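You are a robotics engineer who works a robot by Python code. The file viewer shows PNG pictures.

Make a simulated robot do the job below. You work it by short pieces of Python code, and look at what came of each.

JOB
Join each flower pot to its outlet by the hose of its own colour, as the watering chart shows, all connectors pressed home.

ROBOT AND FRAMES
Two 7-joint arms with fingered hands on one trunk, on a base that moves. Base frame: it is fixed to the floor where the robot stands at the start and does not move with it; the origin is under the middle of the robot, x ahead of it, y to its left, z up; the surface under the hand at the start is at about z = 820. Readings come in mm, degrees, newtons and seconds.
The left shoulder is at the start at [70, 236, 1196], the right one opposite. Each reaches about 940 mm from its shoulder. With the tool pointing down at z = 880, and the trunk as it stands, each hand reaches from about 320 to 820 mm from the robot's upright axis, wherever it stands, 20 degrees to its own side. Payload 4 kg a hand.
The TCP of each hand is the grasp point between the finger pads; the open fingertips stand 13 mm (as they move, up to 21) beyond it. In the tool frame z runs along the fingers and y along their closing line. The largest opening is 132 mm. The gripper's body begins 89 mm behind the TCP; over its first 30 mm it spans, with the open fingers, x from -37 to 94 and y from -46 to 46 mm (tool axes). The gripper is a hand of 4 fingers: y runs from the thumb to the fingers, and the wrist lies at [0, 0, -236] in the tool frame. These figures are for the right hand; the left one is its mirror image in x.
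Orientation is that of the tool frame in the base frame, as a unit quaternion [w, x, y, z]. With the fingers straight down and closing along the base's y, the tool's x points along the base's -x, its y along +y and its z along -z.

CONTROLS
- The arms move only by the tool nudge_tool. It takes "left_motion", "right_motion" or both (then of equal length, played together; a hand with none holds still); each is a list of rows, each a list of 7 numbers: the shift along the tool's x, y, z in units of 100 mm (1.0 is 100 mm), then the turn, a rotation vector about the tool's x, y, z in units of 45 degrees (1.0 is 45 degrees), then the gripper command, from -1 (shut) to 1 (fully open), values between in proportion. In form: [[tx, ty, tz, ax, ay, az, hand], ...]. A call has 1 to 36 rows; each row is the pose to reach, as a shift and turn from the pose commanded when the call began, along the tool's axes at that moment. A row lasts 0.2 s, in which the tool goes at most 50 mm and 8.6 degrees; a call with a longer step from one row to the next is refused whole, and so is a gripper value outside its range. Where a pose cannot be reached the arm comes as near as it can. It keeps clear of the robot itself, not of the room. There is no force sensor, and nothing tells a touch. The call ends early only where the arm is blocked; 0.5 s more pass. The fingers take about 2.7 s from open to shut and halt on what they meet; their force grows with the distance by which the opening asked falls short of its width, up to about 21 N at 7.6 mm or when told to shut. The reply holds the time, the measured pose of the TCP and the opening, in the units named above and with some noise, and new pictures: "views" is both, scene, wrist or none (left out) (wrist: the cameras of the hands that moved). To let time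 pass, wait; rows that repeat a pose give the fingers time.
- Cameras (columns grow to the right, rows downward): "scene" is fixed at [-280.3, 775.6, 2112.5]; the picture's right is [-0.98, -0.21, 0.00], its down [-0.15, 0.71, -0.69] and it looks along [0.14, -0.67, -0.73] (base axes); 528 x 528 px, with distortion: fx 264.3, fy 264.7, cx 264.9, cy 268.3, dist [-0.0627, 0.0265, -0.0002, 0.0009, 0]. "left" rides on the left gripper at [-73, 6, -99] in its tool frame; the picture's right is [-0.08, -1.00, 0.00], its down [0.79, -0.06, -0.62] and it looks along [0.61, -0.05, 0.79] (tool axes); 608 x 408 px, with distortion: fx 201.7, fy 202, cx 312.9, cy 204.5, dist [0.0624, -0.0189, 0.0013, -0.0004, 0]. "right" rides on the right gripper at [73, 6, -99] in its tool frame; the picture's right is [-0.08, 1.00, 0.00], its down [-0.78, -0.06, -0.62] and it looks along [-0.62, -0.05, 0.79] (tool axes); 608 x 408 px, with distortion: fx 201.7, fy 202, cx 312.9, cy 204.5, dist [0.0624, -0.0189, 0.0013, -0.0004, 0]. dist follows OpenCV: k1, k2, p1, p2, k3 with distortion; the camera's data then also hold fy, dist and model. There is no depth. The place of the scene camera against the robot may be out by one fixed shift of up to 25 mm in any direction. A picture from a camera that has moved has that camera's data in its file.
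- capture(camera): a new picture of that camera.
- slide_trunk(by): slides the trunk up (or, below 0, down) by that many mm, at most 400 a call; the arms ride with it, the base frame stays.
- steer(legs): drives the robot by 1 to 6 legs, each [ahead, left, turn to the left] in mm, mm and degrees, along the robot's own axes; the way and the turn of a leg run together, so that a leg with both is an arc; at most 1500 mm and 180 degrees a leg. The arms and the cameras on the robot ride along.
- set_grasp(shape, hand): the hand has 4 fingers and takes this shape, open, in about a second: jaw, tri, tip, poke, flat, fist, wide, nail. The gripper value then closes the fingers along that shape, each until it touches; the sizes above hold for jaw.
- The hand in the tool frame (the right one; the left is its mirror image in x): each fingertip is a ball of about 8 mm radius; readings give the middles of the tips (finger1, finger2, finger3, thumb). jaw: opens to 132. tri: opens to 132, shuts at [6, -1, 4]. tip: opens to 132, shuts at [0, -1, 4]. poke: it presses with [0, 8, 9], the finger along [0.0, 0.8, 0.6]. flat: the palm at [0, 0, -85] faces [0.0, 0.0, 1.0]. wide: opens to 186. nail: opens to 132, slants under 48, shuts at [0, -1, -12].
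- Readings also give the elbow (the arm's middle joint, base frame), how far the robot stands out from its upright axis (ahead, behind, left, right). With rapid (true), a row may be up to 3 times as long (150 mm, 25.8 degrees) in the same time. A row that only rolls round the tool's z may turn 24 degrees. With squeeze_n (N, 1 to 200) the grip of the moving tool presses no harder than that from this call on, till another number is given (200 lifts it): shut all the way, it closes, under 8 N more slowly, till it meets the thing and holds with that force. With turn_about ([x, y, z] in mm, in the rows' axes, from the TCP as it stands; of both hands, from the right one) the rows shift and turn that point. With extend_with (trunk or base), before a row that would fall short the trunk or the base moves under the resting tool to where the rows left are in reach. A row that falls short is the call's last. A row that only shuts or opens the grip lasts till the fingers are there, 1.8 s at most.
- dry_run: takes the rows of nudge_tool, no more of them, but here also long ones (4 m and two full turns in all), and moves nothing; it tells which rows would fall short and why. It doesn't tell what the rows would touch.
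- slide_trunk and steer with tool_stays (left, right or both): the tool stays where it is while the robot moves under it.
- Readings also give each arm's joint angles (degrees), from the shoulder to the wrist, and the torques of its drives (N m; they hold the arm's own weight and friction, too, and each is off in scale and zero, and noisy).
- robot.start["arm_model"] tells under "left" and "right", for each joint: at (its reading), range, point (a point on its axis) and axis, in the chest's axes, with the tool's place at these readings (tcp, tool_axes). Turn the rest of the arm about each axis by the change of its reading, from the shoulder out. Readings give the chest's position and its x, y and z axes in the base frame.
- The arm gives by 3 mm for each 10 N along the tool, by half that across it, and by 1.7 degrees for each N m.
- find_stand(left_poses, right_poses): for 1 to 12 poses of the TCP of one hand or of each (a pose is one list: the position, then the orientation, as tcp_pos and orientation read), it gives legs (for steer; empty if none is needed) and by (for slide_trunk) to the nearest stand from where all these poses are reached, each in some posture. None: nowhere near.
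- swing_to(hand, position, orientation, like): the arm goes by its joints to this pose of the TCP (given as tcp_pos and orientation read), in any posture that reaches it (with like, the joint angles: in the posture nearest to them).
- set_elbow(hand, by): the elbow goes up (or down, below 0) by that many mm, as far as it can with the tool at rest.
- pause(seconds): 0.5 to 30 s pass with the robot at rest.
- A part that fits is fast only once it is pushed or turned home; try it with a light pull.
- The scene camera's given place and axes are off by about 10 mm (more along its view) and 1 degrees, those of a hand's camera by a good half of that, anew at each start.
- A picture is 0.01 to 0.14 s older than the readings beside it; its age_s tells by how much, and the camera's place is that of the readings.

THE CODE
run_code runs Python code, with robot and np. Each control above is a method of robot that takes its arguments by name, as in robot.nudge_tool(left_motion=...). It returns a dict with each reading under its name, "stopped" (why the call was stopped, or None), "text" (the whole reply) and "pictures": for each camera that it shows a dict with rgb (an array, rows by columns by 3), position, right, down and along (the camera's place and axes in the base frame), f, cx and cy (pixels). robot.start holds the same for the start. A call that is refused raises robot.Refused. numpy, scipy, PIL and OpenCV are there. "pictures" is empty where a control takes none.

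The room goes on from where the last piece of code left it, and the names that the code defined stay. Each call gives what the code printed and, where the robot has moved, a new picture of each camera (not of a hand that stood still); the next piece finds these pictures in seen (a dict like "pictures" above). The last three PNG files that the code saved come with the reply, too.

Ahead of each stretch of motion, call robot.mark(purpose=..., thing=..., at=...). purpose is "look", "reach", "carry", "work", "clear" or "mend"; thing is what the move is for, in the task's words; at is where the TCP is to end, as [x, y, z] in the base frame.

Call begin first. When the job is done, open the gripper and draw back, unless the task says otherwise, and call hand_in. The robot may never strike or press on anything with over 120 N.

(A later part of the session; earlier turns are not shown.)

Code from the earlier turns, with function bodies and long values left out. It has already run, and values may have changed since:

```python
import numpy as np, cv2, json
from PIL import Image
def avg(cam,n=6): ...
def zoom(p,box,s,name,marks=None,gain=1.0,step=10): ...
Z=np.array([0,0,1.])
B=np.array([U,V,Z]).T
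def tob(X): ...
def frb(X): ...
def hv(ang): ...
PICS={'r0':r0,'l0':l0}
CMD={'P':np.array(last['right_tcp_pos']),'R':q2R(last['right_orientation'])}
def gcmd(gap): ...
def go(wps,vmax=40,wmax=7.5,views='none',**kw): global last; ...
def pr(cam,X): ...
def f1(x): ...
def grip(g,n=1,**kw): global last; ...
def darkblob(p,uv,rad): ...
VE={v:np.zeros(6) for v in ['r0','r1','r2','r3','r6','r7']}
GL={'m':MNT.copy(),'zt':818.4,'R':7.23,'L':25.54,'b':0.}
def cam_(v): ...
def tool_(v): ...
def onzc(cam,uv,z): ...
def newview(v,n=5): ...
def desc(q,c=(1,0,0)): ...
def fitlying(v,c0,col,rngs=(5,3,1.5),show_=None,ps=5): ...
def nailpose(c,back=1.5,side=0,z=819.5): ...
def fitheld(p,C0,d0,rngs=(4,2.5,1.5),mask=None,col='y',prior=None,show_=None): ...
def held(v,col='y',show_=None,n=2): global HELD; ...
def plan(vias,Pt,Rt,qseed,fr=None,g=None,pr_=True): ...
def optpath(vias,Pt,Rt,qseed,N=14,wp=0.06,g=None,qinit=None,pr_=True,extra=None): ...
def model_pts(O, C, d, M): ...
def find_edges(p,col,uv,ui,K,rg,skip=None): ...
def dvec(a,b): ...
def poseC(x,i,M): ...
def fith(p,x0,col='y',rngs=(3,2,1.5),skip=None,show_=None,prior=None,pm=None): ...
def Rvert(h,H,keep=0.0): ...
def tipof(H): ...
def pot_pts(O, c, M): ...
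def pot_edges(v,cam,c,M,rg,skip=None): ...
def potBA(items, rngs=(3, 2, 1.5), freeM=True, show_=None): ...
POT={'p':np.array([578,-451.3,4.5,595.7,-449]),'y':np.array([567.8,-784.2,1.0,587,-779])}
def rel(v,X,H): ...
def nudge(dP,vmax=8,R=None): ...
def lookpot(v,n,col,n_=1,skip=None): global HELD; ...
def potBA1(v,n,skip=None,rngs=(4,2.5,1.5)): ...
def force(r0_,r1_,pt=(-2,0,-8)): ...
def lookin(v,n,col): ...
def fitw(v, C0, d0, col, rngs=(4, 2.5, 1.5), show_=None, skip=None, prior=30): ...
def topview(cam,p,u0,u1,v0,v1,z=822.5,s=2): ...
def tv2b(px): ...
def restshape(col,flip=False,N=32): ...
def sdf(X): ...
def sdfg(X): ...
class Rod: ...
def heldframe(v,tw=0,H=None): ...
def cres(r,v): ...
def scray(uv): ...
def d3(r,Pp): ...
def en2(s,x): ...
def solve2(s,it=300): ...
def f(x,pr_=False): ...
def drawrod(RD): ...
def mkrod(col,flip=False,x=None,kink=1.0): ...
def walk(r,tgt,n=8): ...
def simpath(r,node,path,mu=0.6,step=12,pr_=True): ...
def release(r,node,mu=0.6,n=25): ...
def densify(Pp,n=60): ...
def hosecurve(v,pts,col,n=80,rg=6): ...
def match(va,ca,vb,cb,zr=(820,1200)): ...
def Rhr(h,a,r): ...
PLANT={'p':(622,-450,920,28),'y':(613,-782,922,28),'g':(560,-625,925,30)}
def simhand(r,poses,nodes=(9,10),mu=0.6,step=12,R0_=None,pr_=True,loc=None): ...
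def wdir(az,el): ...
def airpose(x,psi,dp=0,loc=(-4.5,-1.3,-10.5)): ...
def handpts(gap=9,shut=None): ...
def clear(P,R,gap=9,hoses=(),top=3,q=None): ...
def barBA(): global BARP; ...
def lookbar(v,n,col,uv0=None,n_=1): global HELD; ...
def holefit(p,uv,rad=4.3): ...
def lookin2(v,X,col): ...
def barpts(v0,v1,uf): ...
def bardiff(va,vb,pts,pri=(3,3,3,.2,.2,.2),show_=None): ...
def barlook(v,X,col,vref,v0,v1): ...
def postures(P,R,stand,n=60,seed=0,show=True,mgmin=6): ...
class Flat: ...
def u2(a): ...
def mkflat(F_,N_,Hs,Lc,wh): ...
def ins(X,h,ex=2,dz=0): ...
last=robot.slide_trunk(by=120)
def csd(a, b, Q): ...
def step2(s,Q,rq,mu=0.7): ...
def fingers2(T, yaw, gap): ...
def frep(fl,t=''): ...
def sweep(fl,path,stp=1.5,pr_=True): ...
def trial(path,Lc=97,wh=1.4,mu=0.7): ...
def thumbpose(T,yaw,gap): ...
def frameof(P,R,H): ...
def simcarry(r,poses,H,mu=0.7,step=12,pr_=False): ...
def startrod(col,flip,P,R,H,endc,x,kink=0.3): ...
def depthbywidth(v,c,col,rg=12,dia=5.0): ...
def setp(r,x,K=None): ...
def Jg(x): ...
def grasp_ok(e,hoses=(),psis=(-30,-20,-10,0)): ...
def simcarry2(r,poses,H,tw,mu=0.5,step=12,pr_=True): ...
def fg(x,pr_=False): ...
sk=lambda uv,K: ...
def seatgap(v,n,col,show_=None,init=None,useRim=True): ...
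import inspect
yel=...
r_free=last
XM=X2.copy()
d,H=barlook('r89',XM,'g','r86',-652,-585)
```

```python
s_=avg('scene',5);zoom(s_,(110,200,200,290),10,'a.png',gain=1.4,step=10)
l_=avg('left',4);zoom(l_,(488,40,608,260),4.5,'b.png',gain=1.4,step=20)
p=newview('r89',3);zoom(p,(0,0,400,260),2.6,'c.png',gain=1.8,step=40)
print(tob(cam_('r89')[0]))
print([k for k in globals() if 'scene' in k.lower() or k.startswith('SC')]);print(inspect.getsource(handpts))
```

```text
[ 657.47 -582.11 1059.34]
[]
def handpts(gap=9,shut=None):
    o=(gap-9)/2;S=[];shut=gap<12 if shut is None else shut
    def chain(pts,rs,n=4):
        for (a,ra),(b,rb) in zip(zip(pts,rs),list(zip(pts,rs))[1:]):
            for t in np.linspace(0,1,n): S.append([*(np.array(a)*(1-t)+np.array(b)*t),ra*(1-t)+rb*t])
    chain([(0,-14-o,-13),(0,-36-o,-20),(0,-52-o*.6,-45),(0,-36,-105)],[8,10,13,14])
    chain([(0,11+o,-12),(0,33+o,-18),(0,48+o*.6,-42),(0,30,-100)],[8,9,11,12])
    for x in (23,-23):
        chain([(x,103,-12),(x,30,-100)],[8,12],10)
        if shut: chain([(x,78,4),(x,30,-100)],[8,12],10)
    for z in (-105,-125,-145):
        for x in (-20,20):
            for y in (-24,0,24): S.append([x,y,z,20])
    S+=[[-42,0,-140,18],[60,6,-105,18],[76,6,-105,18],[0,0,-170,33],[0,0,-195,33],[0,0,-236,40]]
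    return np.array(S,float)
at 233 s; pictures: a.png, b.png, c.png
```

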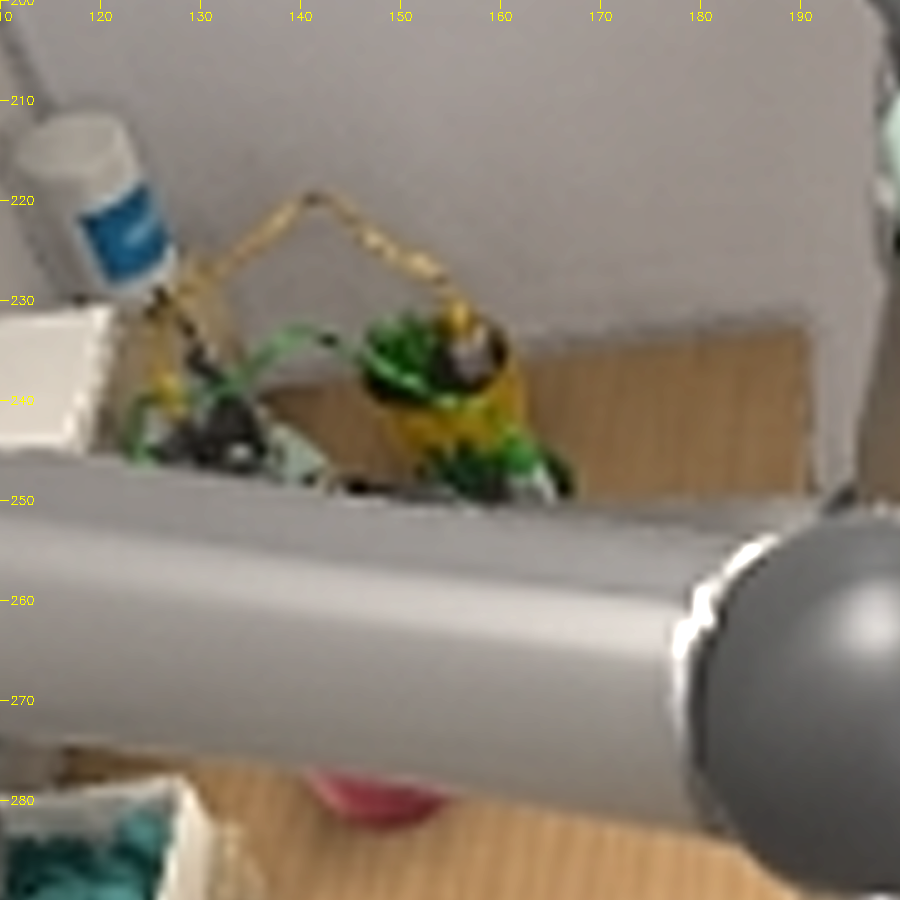

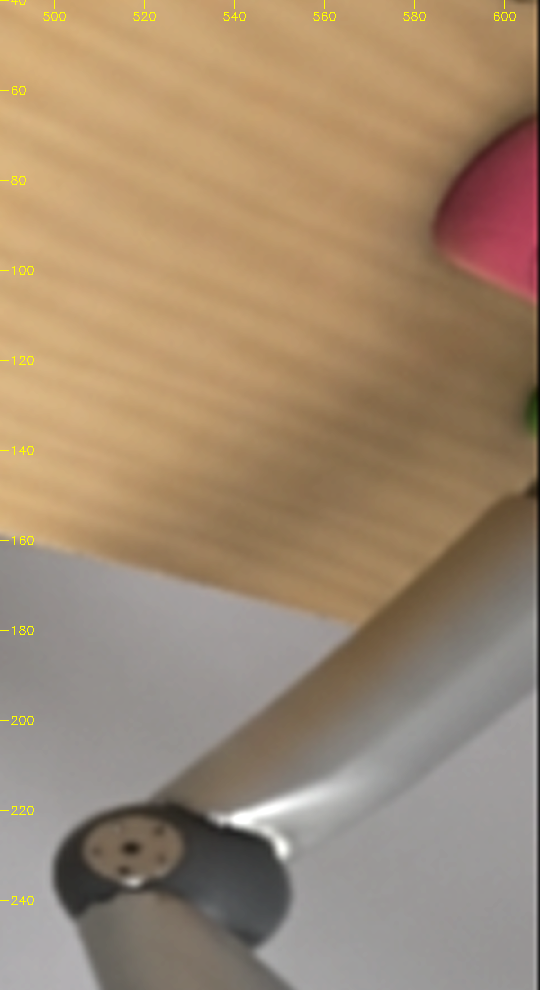

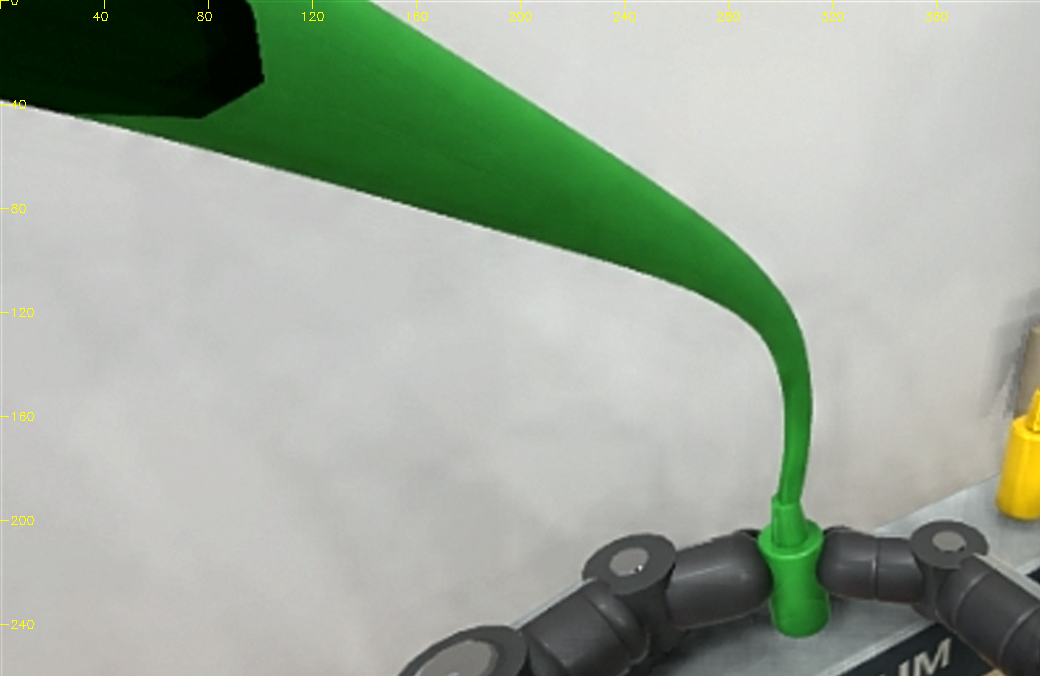

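```python
garch=densify([(510,-627,930),(511,-625,975),(525,-612,1025),(565,-588,1080),(620,-565,1100),(670,-562,1078),(697,-570,1056),(730,-603,1025),(742,-616,990)])
P0=CMD['P']-Z*4;R0=CMD['R']
for b in (0,20,40,60,75,90):
    P=P0-hv(-30)*b+Z*min(b/10,4);print(b,tob(P).round(),clear(P,R0,30,[yel,garch[:45]],5))
print(PLANT)
```

```text
0 [ 750. -620.  978.] [('bar', 6, [0, -51, -65]), ('hose1', 9, [76, 6, -105]), ('psock', 31, [0, 0, -236]), ('gplant', 32, [-20, 24, -145]), ('ppot', 35, [0, 0, -236])]
20 [ 733. -610.  980.] [('bar', 8, [0, -58, -45]), ('hose1', 15, [76, 6, -105]), ('ppot', 27, [-42, 0, -140]), ('gplant', 29, [-20, 24, -145]), ('pplant', 30, [-20, -24, -145])]
40 [ 716. -600.  982.] [('bar', 13, [0, -50, -28]), ('hose1', 21, [76, 6, -105]), ('ppot', 23, [-42, 0, -140]), ('pplant', 25, [-20, -24, -145]), ('gplant', 30, [-20, 24, -125])]
60 [ 698. -590.  982.] [('bar', 20, [0, -46, -20]), ('gplant', 20, [-23, 62, -61]), ('ppot', 21, [-42, 0, -140]), ('pplant', 25, [-20, -24, -145]), ('hose1', 28, [76, 6, -105])]
75 [ 685. -583.  982.] [('gplant', 15, [-23, 71, -51]), ('ppot', 20, [-42, 0, -140]), ('pplant', 25, [-20, -24, -125]), ('psock', 27, [-20, -24, -145]), ('bar', 29, [0, -46, -20])]
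90 [ 672. -575.  982.] [('gplant', 10, [-23, 79, -41]), ('ppot', 21, [-42, 0, -140]), ('psock', 24, [-20, -24, -145]), ('pplant', 25, [-20, -24, -105]), ('hose1', 40, [76, 6, -105])]
{'p': (622, -450, 920, 28), 'y': (613, -782, 922, 28), 'g': (560, -625, 925, 30)}
at 233 s; pictures: none, as the robot has not moved
```

```python
nudge(-Z*12,vmax=7);force(r_free,last)
d,H=barlook('r90',XM,'g','r86',-652,-585)
P0=CMD['P']+Z*7.5;R0=CMD['R']
Pb=P0-hv(-30)*68+hv(60)*4+Z*8
robot.mark(purpose='clear',thing='green connector in the MEDIUM outlet',at=[float(x) for x in Pb])
go([(P0,R0,gcmd(14))],vmax=8);grip(gcmd(30))
go([(P0-hv(-30)*25+Z*3,R0,gcmd(30)),(Pb,R0,gcmd(30))],vmax=18)
p=newview('r91',4);zoom(p,(0,0,608,408),1.8,'a.png',gain=1.6,step=40)
c_=pr(cam_('r91'),XM)[0].astype(int);zoom(p,(c_[0]-30,c_[1]-55,c_[0]+100,c_[1]+25),8,'b.png',gain=1.6)
s_=avg('scene',5);zoom(s_,(110,200,200,290),10,'c.png',gain=1.4,step=10)
```

```text
stop None t 233.9 tcp [ 750.6 -620.6  978.5] gap 9.4 q [12.5, 9.5, 32.9, 64.7, 6.3, 10.0, 92.6] tau [9.67, 7.53, 0.12, 3.96, -0.59, -0.94, -0.08] elb [ 233. -351. 1066.] chest z 1391.4
  err [ 0.42 -0.47  8.68] [-0.22 -0.4  -0.37]
t: 233.9
left_tcp_pos: [267.9, 444.7, 1361.5]
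left_orientation: [-0.001, -0.287, 0.958, 0.0]
left_finger_gap: 131.8
left_shape: jaw
left_fingertips: [[-23.4, 73.8, 5.3], [0.1, 73.6, 4.9], [22.9, 73.5, 4.8], [0.0, -76.7, 4.1]]
left_joint angles: [-18.5, 145.9, 35.1, 104.3, -76.2, 50.6, -131.9]
left_joint torques: [11.37, 7.26, 5.17, -3.92, 0.26, 0.13, -0.07]
left_elbow: [-30.8, 384.5, 1666.3]
right_tcp_pos: [935.3, -271.5, 978.5]
right_orientation: [0.04, 0.703, -0.046, 0.709]
right_finger_gap: 9.4
right_shape: nail
right_fingertips: [[22.3, 79.4, 3.0], [0.4, 12.1, -12.2], [-23.3, 77.7, 4.1], [
force on hand [-3.5  1.3  8.6]
held [ -4.81   0.21  -9.79 181.44   0.66] sd [0.34 0.1  0.34 0.46 0.35] tip [-27.01   0.47 -10.35] n [ 2 11  7  0  6  9] rms 0.59
view err [-0.4   0.37  0.04] rms 0.043 hole - tip [ 1.35 -0.38  8.17]
stop None t 234.5 tcp [ 750. -620.  977.] gap 11.1 q [12.0, 9.1, 32.9, 66.3, 6.2, 8.6, 92.6] tau [12.2, 10.06, 0.06, 7.44, -0.39, 0.62, -0.13] elb [ 225. -352. 1066.] chest z 1392.2
  err [-0.19  0.12 -0.32] [ 0.11  0.07 -0.13]
stop None t 235.7 tcp [ 750.2 -619.8  976.8] gap 30.8 q [11.9, 9.1, 32.9, 66.3, 6.2, 8.6, 92.5] tau [12.19, 10.12, -0.06, 8.58, -0.25, 0.93, -0.16] elb [ 228. -349. 1062.] chest z 1392.3
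[[23.0, 102.2, -11.3], [0.3, 23.7, -10.2], [-23.1, 102.2, -11.9], [0.4, -25.2, -11.9]]
stop None t 237.0 tcp [ 692.  -583.5  985.4] gap 31.0 q [2.1, 1.7, 33.0, 82.6, 7.1, 4.6, 91.4] tau [10.13, 8.7, 0.32, 8.73, -0.24, 0.95, -0.08] elb [ 163. -318. 1045.] chest z 1391.8
  err [-1.27 -0.82  0.08] [ 0.    0.21 -0.12]
at 237 s; pictures: scene, right, a.png, b.png, c.png
```

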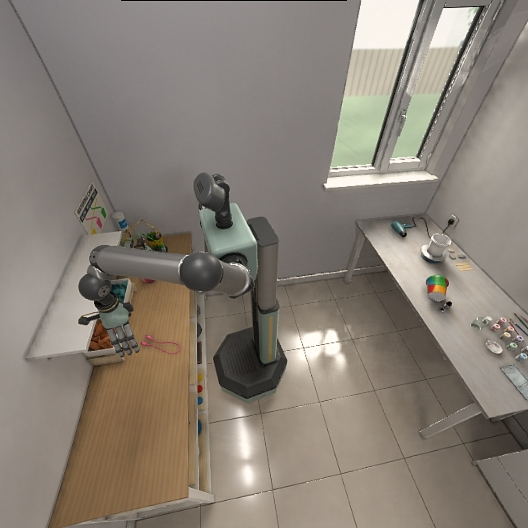

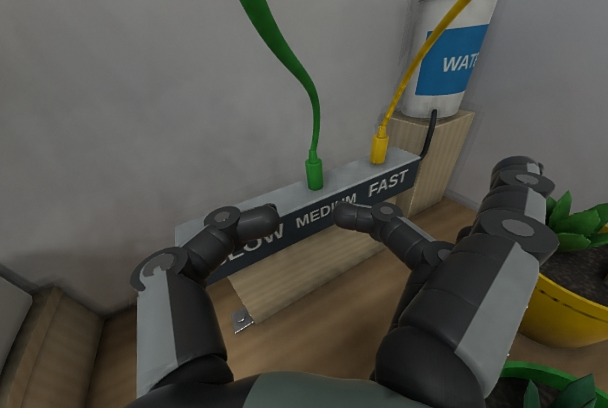

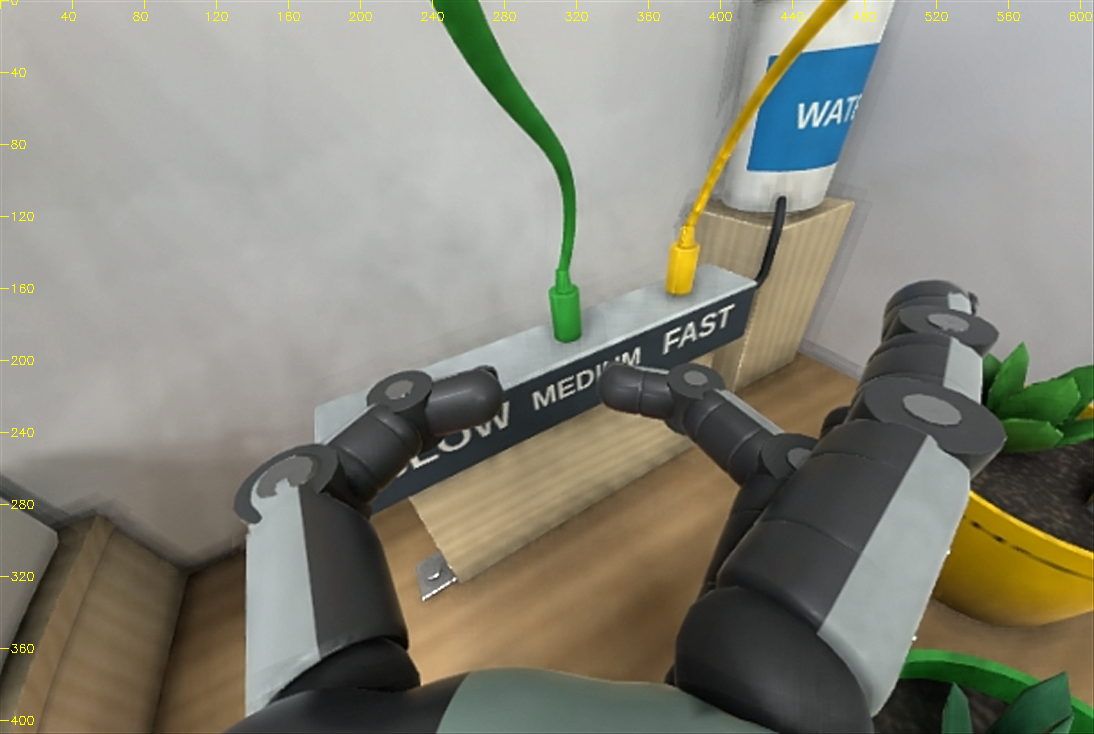

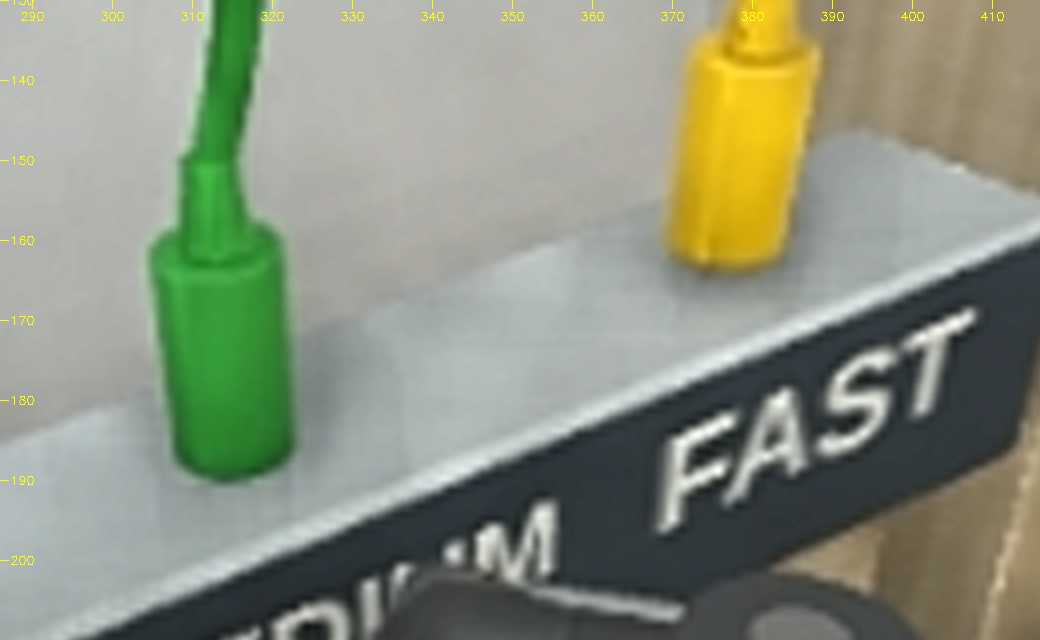

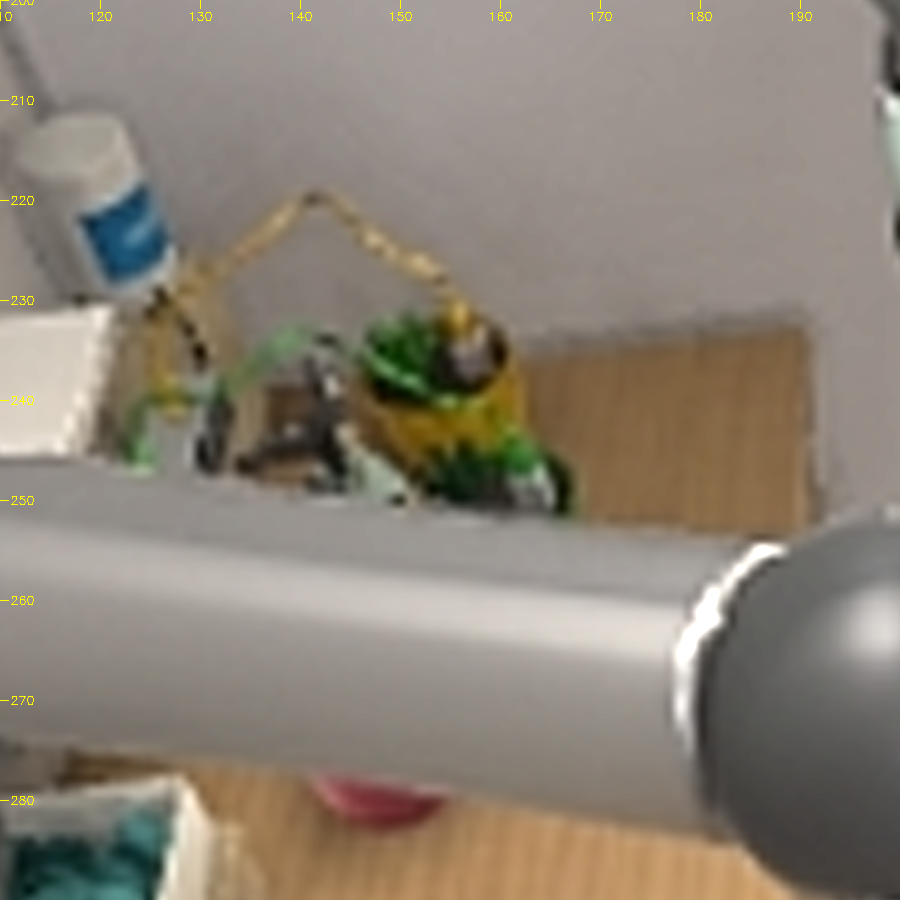

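```python
xg=fitw('r91',np.array([742.7,-616.1,973.]),[0,-89.],'g',show_='a.png',prior=np.array([1,1,10,30,2]))
xy=fitw('r91',np.array([742.5,-690.6,973.]),[0,-89.],'y',prior=np.array([1,1,10,30,2]))
l_=avg('left',6);PICS['l92']=l_;zoom(l_,(350,10,480,130),8,'b.png',gain=1.1,step=10)
print({k:type(v) for k,v in GL.items()});print([k for k in PICS if not k.startswith('r')])
```

```text
free [ 743.21 -615.45  971.79    0.04  -89.93] sd [ 0.54  0.28  0.37 29.92  0.56] [28 13  8  0  6  9] rms 0.47
free [ 742.69 -690.84  973.83   28.06  -87.41] sd [ 0.51  0.54  0.36 16.56  0.39] [28 13  8  6  6  9] rms 0.65
{'m': <class 'numpy.ndarray'>, 'zt': <class 'numpy.float64'>, 'R': <class 'numpy.float64'>, 'L': <class 'numpy.float64'>, 'b': <class 'numpy.float64'>}
['l0', 'l92']
at 237 s; pictures: a.png, b.png
```

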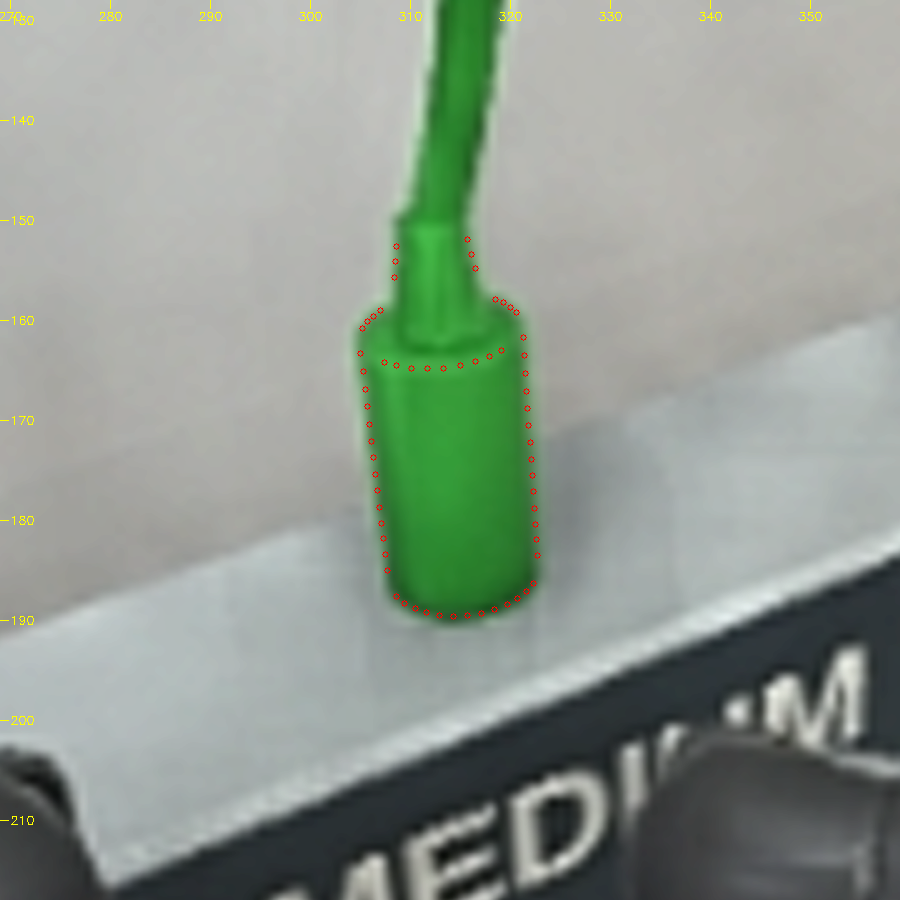

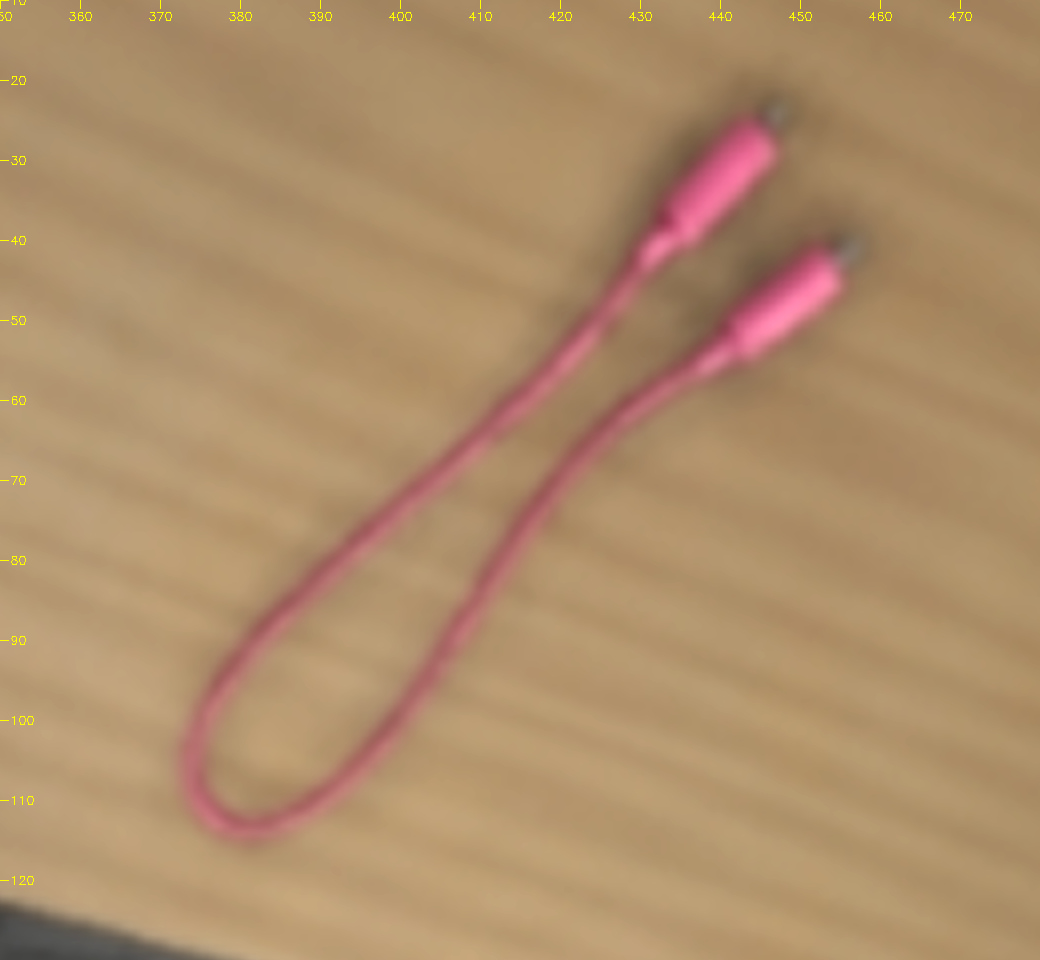

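```python
for v in ['r84','r86','r87','r88','r89','r90','r91']:
    try: fitw(v,np.array([742.5,-690.6,973.]),[0,-89.5],'y',prior=np.array([.5,.5,10,30,1]))
    except Exception as e: print(v,e)
print([ (k,tob(tool_(k)[0]).round()) for k in PICS if k.startswith('r') and tob(tool_(k)[0])[0]>650])
p=PICS['r90'];zoom(p,(370,140,430,210),12,'a.png',gain=1.7)
```

```text
free [ 742.3  -691.44  972.69   64.69  -87.71] sd [ 0.5   0.47  0.32 28.82  0.54] [28 13  8  4  6  9] rms 0.90
free [ 741.81 -690.95  974.86   69.86  -87.96] sd [ 0.29  0.38  0.37 15.1   0.42] [28 12  8  2  6  8] rms 0.82
free [ 742.27 -691.54  974.43   91.16  -86.97] sd [0.32 0.41 0.36 7.11 0.45] [28 13  8  6  6  7] rms 1.03
free [ 741.96 -691.12  974.97   76.38  -88.15] sd [ 0.28  0.37  0.28 15.79  0.45] [28 13  8  5  6  7] rms 0.78
free [ 741.62 -691.77  975.34   61.12  -88.41] sd [ 0.33  0.44  0.35 22.26  0.33] [28 13  8  5  6  7] rms 0.86
free [ 741.96 -691.25  975.02   60.64  -88.13] sd [ 0.3   0.4   0.31 17.67  0.31] [28 13  8  8  6  8] rms 1.06
free [ 742.55 -690.7   973.93   27.27  -87.5 ] sd [ 0.32  0.34  0.23 16.09  0.39] [28 13  8  6  6  9] rms 0.68
[('r44', array([ 698., -691.,  973.])), ('r45', array([ 700., -692.,  973.])), ('r53', array([ 745., -695., 1007.])), ('r54', array([ 748., -697.,  993.])), ('r55', array([ 750., -699.,  985.])), ('r56', array([ 748., -698.,  978.])), ('r57', array([ 747., -697.,  976.])), ('r58', array([ 747., -697.,  978.])), ('r59', array([ 654., -584., 1024.])), ('r85', array([ 751., -624., 1009.])), ('r86', array([ 751., -622.,  992.])), ('r87', array([ 750., -621.,  985.])), ('r88', array([ 750., -621.,  978.])), ('r89', array([ 750., -621.,  979.])), ('r90', array([ 750., -621.,  978.])), ('r91', array([ 692., -581.,  985.]))]
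at 237 s; pictures: a.png
```

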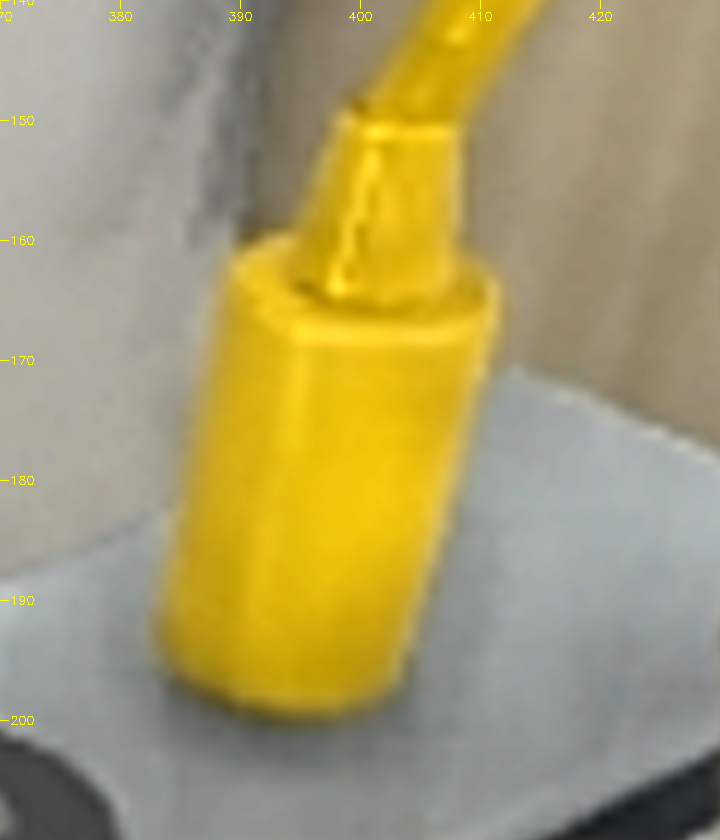

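```python
def rect(v,u0,u1,v0,v1,z,s=8,gain=1.6,circ=()):
    uu,vv=np.meshgrid(np.arange(u1,u0,-1/s),np.arange(v1,v0,-1/s),indexing='ij');X=np.c_[uu.ravel(),vv.ravel(),np.full(uu.size,z)]@B.T
    q=pr(cam_(v),X).astype(np.float32);im=cv2.remap(PICS[v]['rgb'],q[:,0].reshape(uu.shape),q[:,1].reshape(uu.shape),cv2.INTER_CUBIC)
    im=np.clip(im*gain,0,255).astype(np.uint8).copy()
    for (cu,cv_,r) in circ: cv2.circle(im,(int((v1-cv_)*s*16),int((u1-cu)*s*16)),int(r*s*16),(255,0,0),1,cv2.LINE_AA,4)
    for u in range(int(np.ceil(u0/10))*10,u1,10): cv2.line(im,(0,int((u1-u)*s)),(im.shape[1],int((u1-u)*s)),(0,255,255),1) if u%20==0 else None
    cv2.putText(im,v,(5,20),0,0.7,(255,255,0),2);return im
for v in ('r53','r54'):
    u0=pr(cam_(v),BARP['fast'])[0];uv,ax_=holefit(PICS[v],darkblob(PICS[v],u0,7));print(v,tob(onzc(cam_(v),uv,959.4)),VE[v])
ims=[rect(v,712,772,-735,-675,959.4,6,circ=[(741.5,-690.8,7.12),(741.5,-690.8,3.2)]) for v in ('r53','r54','r57','r59','r86','r88','r90','r91','r84')]
Image.fromarray(np.vstack([np.hstack(ims[i:i+3]) for i in (0,3,6)])).save('a.png')
```

```text
r53 [ 740.94 -690.59  959.4 ] [ 0.05 -0.18  0.05 -0.01 -0.    0.  ]
r54 [ 741.73 -691.31  959.4 ] [0. 0. 0. 0. 0. 0.]
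at 237 s; pictures: a.png
```

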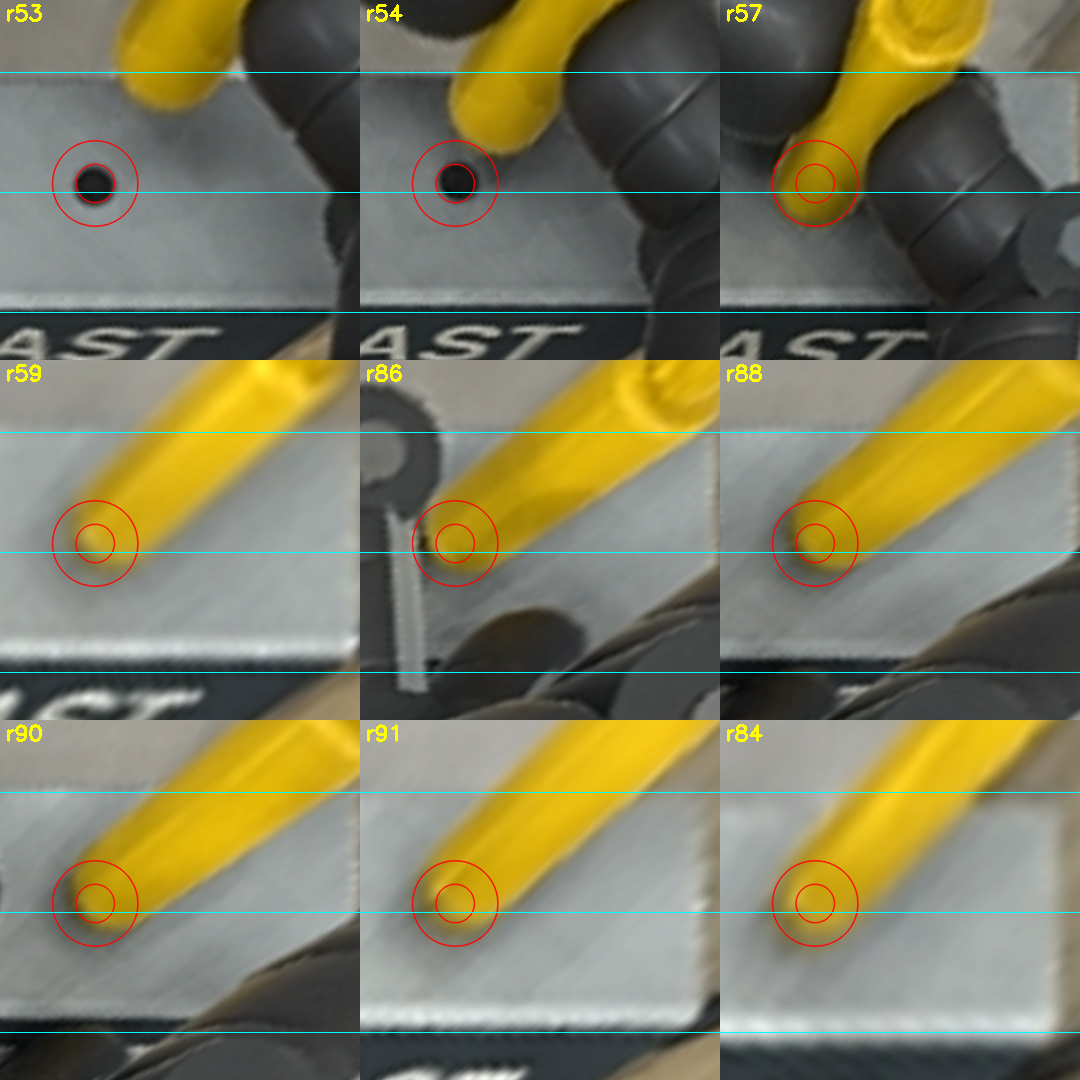

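```python
ims=[rect(v,712,772,-660,-600,959.4,6,circ=[(742.7,-616.1,7.12),(742.7,-616.1,3.2)]) for v in ('r85','r86','r88','r89','r90','r91')]
Image.fromarray(np.vstack([np.hstack(ims[i:i+3]) for i in (0,3)])).save('a.png')
Image.fromarray(np.vstack([rect(v,712,772,-735,-590,959.4,7,circ=[(742.7,-616.1,7.12),(741.5,-690.8,7.12)]) for v in ('r91','r59')])).save('b.png')
```

```text
at 237 s; pictures: a.png, b.png
```

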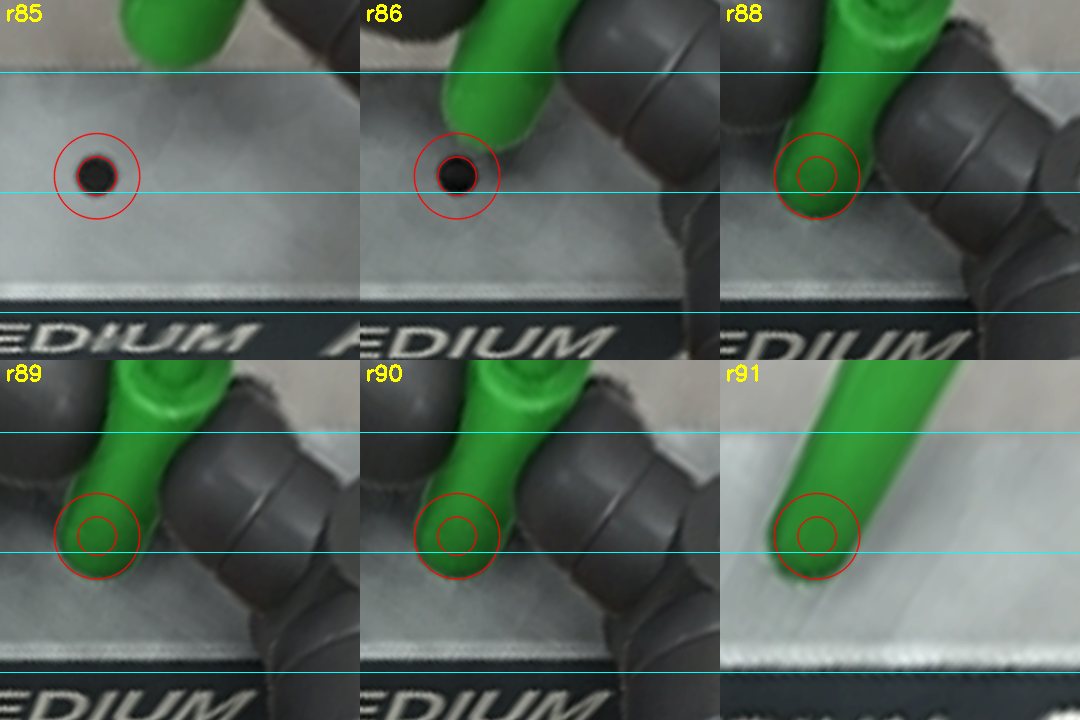

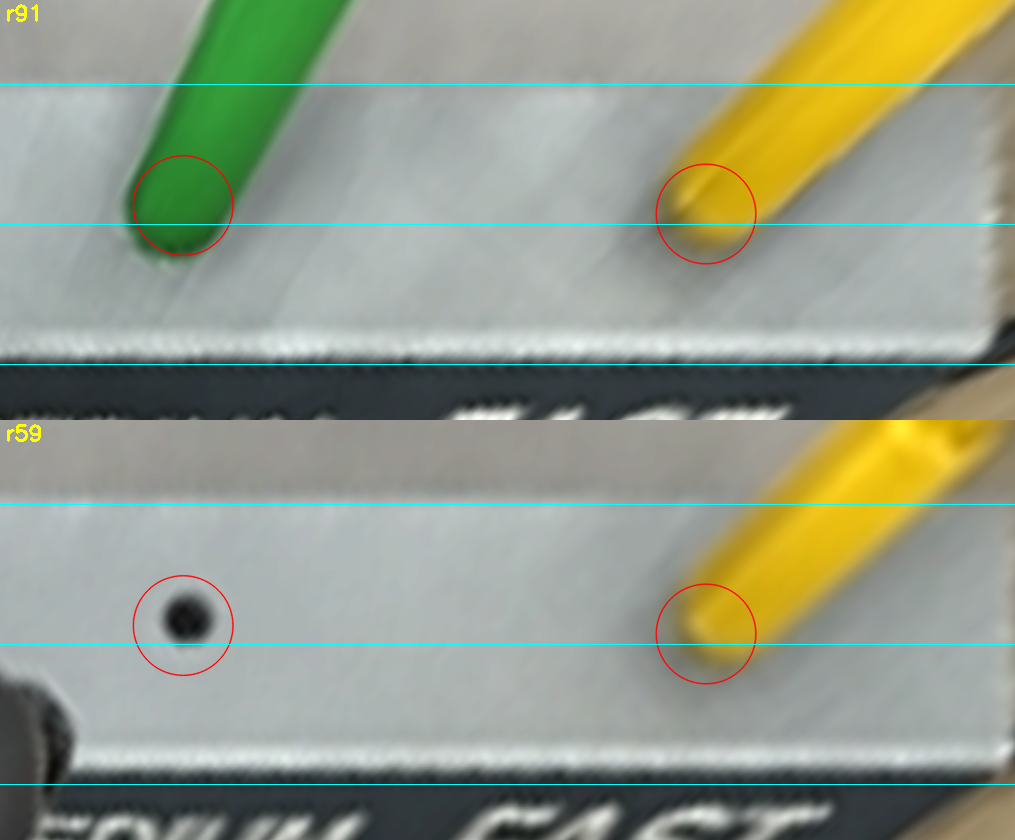

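```python
ims=[rect(v,712,772,-735,-675,959.4,6,circ=[(741.7,-691.3,7.12),(741.7,-691.3,3.2)]) for v in ('r54','r55','r56','r57','r58','r59')]
Image.fromarray(np.vstack([np.hstack(ims[i:i+3]) for i in (0,3)])).save('a.png')
for v in ('r54','r55','r56','r57','r58'):
    h_=fith(PICS[v],[-4.5,-0.3,-8.5,182,0],col='y',rngs=(3,2,1.5),skip=lambda uv,K:K==3,prior=[1,1,1,2,2]);print(v,VE[v].round(2),tob(tool_(v)[0]),rel(v,frb([741.7,-691.3,959.4]),h_))
print([(k,tob(tool_(k)[0]).round().tolist()) for k in PICS if k.startswith('r') and int(''.join(c for c in k if c.isdigit()) or 0)>20])
```

```text
held [ -5.25  -0.88  -8.29 182.63   0.47] sd [0.4  0.11 0.42 0.53 0.36] tip [-27.44  -0.7   -9.31] n [9 5 8 0 6 9] rms 0.70
r54 [0. 0. 0. 0. 0. 0.] [ 747.71 -696.97  993.49] [ 0.34 -1.4  -6.72]
held [ -5.48  -0.88  -8.01 184.53   1.21] sd [0.42 0.1  0.43 0.56 0.35] tip [-27.62  -0.41  -9.77] n [9 9 8 0 6 9] rms 0.91
r55 [0. 0. 0. 0. 0. 0.] [ 749.83 -698.78  984.83] [-1.25  0.41  2.15]
held [ -5.57  -1.08  -7.21 182.52   0.45] sd [0.43 0.11 0.46 0.55 0.34] tip [-27.75  -0.9   -8.18] n [7 8 8 0 6 9] rms 0.84
r56 [0. 0. 0. 0. 0. 0.] [ 748.36 -698.35  978.5 ] [-1.3   0.78  8.65]
held [ -3.99  -0.71  -7.12 181.27   1.59] sd [0.44 0.12 0.46 0.55 0.44] tip [-26.18  -0.09  -7.61] n [9 8 8 0 6 9] rms 0.97
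r57 [-1.49  0.47 -1.62 -0.1   0.03 -0.02] [ 746.71 -696.7   976.18] [0.24 0.33 9.49]
held [ -4.81  -0.62  -7.54 181.75   1.08] sd [0.41 0.1  0.43 0.52 0.35] tip [-27.    -0.2   -8.22] n [7 7 8 0 6 9] rms 0.85
r58 [-1.45 -0.07  0.18  0.02  0.13  0.  ] [ 746.81 -697.1   978.07] [ 0.83 -0.11  8.29]
[('r21', [548.0, -292.0, 1018.0]), ('r22', [548.0, -292.0, 1018.0]), ('r23', [613.0, -109.0, 853.0]), ('r24', [613.0, -111.0, 825.0]), ('r25', [613.0, -110.0, 821.0]), ('r26', [613.0, -108.0, 818.0]), ('r27', [613.0, -109.0, 817.0]), ('r28', [614.0, -109.0, 817.0]), ('r29', [583.0, -123.0, 865.0]), ('r30', [535.0, -290.0, 1008.0]), ('r31', [533.0, -289.0, 1009.0]), ('r32', [435.0, -661.0, 1067.0]), ('r33', [572.0, -774.0, 973.0]), ('r34', [571.0, -787.0, 957.0]), ('r35', [572.0, -788.0, 953.0]), ('r36', [571.0, -788.0, 947.0]), ('r37', [571.0, -788.0, 945.0]), ('r38', [572.0, -788.0, 940.0]), ('r39', [572.0, -788.0, 939.0]), ('r40', [573.0, -790.0, 943.0]), ('r41', [573.0, -792.0, 944.0]), ('r42', [531.0, -750.0, 974.0]), ('r43', [641.0, -633.0, 1006.0]), ('r44', [698.0, -691.0, 973.0]), ('r45', [700.0, -692.0, 973.0]), ('r46', [460.0, -696.0, 1051.0]), ('r47', [483.0, -724.0, 969.0]), ('r48', [440.0, -722.0, 952.0]), ('r49', [483.0, -707.0, 853.0]), ('r50', [504.0, -711.0, 828.0]), ('r51', [504.0, -711.0, 831.0]), ('r52', [504.0, -711.0, 831.0]), ('r53', [745.0, -695.0, 1007.0]), ('r54', [748.0, -697.0, 993.0]), ('r55', [750.0, -699.0, 985.0]), ('r56', [748.0, -698.0, 978.0]), ('r57', [747.0, -697.0, 976.0]), ('r58', [747.0, -697.0, 978.0]), ('r59', [654.0, -584.0, 1024.0]), ('r60', [437.0, -320.0, 859.0]), ('r61', [438.0, -339.0, 817.0]), ('r62', [435.0, -330.0, 818.0]), ('r63', [437.0, -328.0, 819.0]), ('r64', [436.0, -314.0, 819.0]), ('r65', [461.0, -297.0, 817.0]), ('r66', [486.0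, -282.0, 817.0]), ('r67', [468.0, -263.0, 816.0]), ('r68', [466.0, -259.0, 817.0]), ('r69', [465.0, -261.0, 825.0]), ('r70', [474.0, -315.0, 925.0]), ('r71', [516.0, -631.0, 976.0]), ('r72', [421.0, -562.0, 1064.0]), ('r73', [521.0, -624.0, 970.0]), ('r74', [519.0, -625.0, 956.0]), ('r75', [520.0, -624.0, 949.0]), ('r76', [519.0, -625.0, 941.0]), ('r77', [520.0, -625.0, 944.0]), ('r78', [518.0, -623.0, 942.0]), ('r79', [466.0, -629.0, 961.0]), ('r80', [454.0, -506.0, 853.0]), ('r81', [470.0, -516.0, 832.0]), ('r82', [473.0, -517.0, 830.0]), ('r83', [473.0, -517.0, 830.0]), ('r84', [546.0, -478.0, 1011.0]), ('r85', [751.0, -624.0, 1009.0]), ('r86', [751.0, -622.0, 992.0]), ('r87', [750.0, -621.0, 985.0]), ('r88', [750.0, -621.0, 978.0]), ('r89', [750.0, -621.0, 979.0]), ('r90', [750.0, -621.0, 978.0]), ('r91', [692.0, -581.0, 985.0])]
at 237 s; pictures: a.png
```

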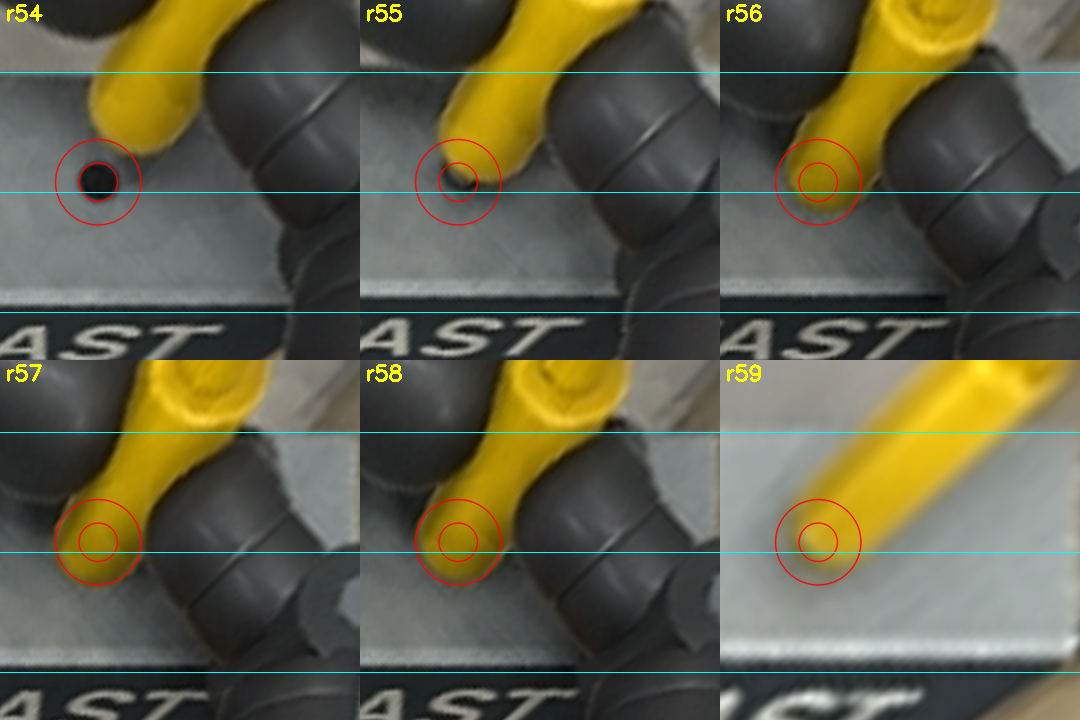

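```python
cy=POT['y'];cg=POT['g']
ims=[rect(v,int(cy[0])-22,int(cy[0])+23,int(cy[1])-22,int(cy[1])+23,924.13,6,gain=1.3,circ=[(cy[0],cy[1],7.12),(cy[0],cy[1],3.2)]) for v in ('r34','r36','r37','r38','r39','r40','r41','r42','r47','r48','r46','r84')]
Image.fromarray(np.vstack([np.hstack(ims[i:i+4]) for i in (0,4,8)])).save('a.png')
ims=[rect(v,int(cg[0])-22,int(cg[0])+23,int(cg[1])-22,int(cg[1])+23,924.13,6,gain=1.3,circ=[(cg[0],cg[1],7.12),(cg[0],cg[1],3.2)]) for v in ('r73','r74','r75','r76','r77','r78','r79','r79')]
Image.fromarray(np.vstack([np.hstack(ims[i:i+4]) for i in (0,4)])).save('b.png')
for v in ('r42','r47','r48'):
    try: seatgap(v,'y','y')
    except Exception as e: print(v,e)
seatgap('r79','g','g',show_='c.png')
```

```text
r42 y gap 1.49 +- 0.62 view [ 4.95  0.63 -3.76] [10  0 17] [22 13  3  0  0  9] rms 1.14
r47 y gap 1.38 +- 0.37 view [ 4.13  2.34 -1.07] [12  0 23] [24 13  8  0  0  9] rms 0.81
r48 y gap 2.48 +- 0.34 view [ 5.08  1.62 -1.29] [11  0 21] [24  3  0  0  0  7] rms 1.16
r79 g gap 0.95 +- 0.55 view [ 3.28 -1.46 -0.36] [12  0 15] [18 13  8  0  0  9] rms 0.89
at 237 s; pictures: a.png, b.png, c.png
```

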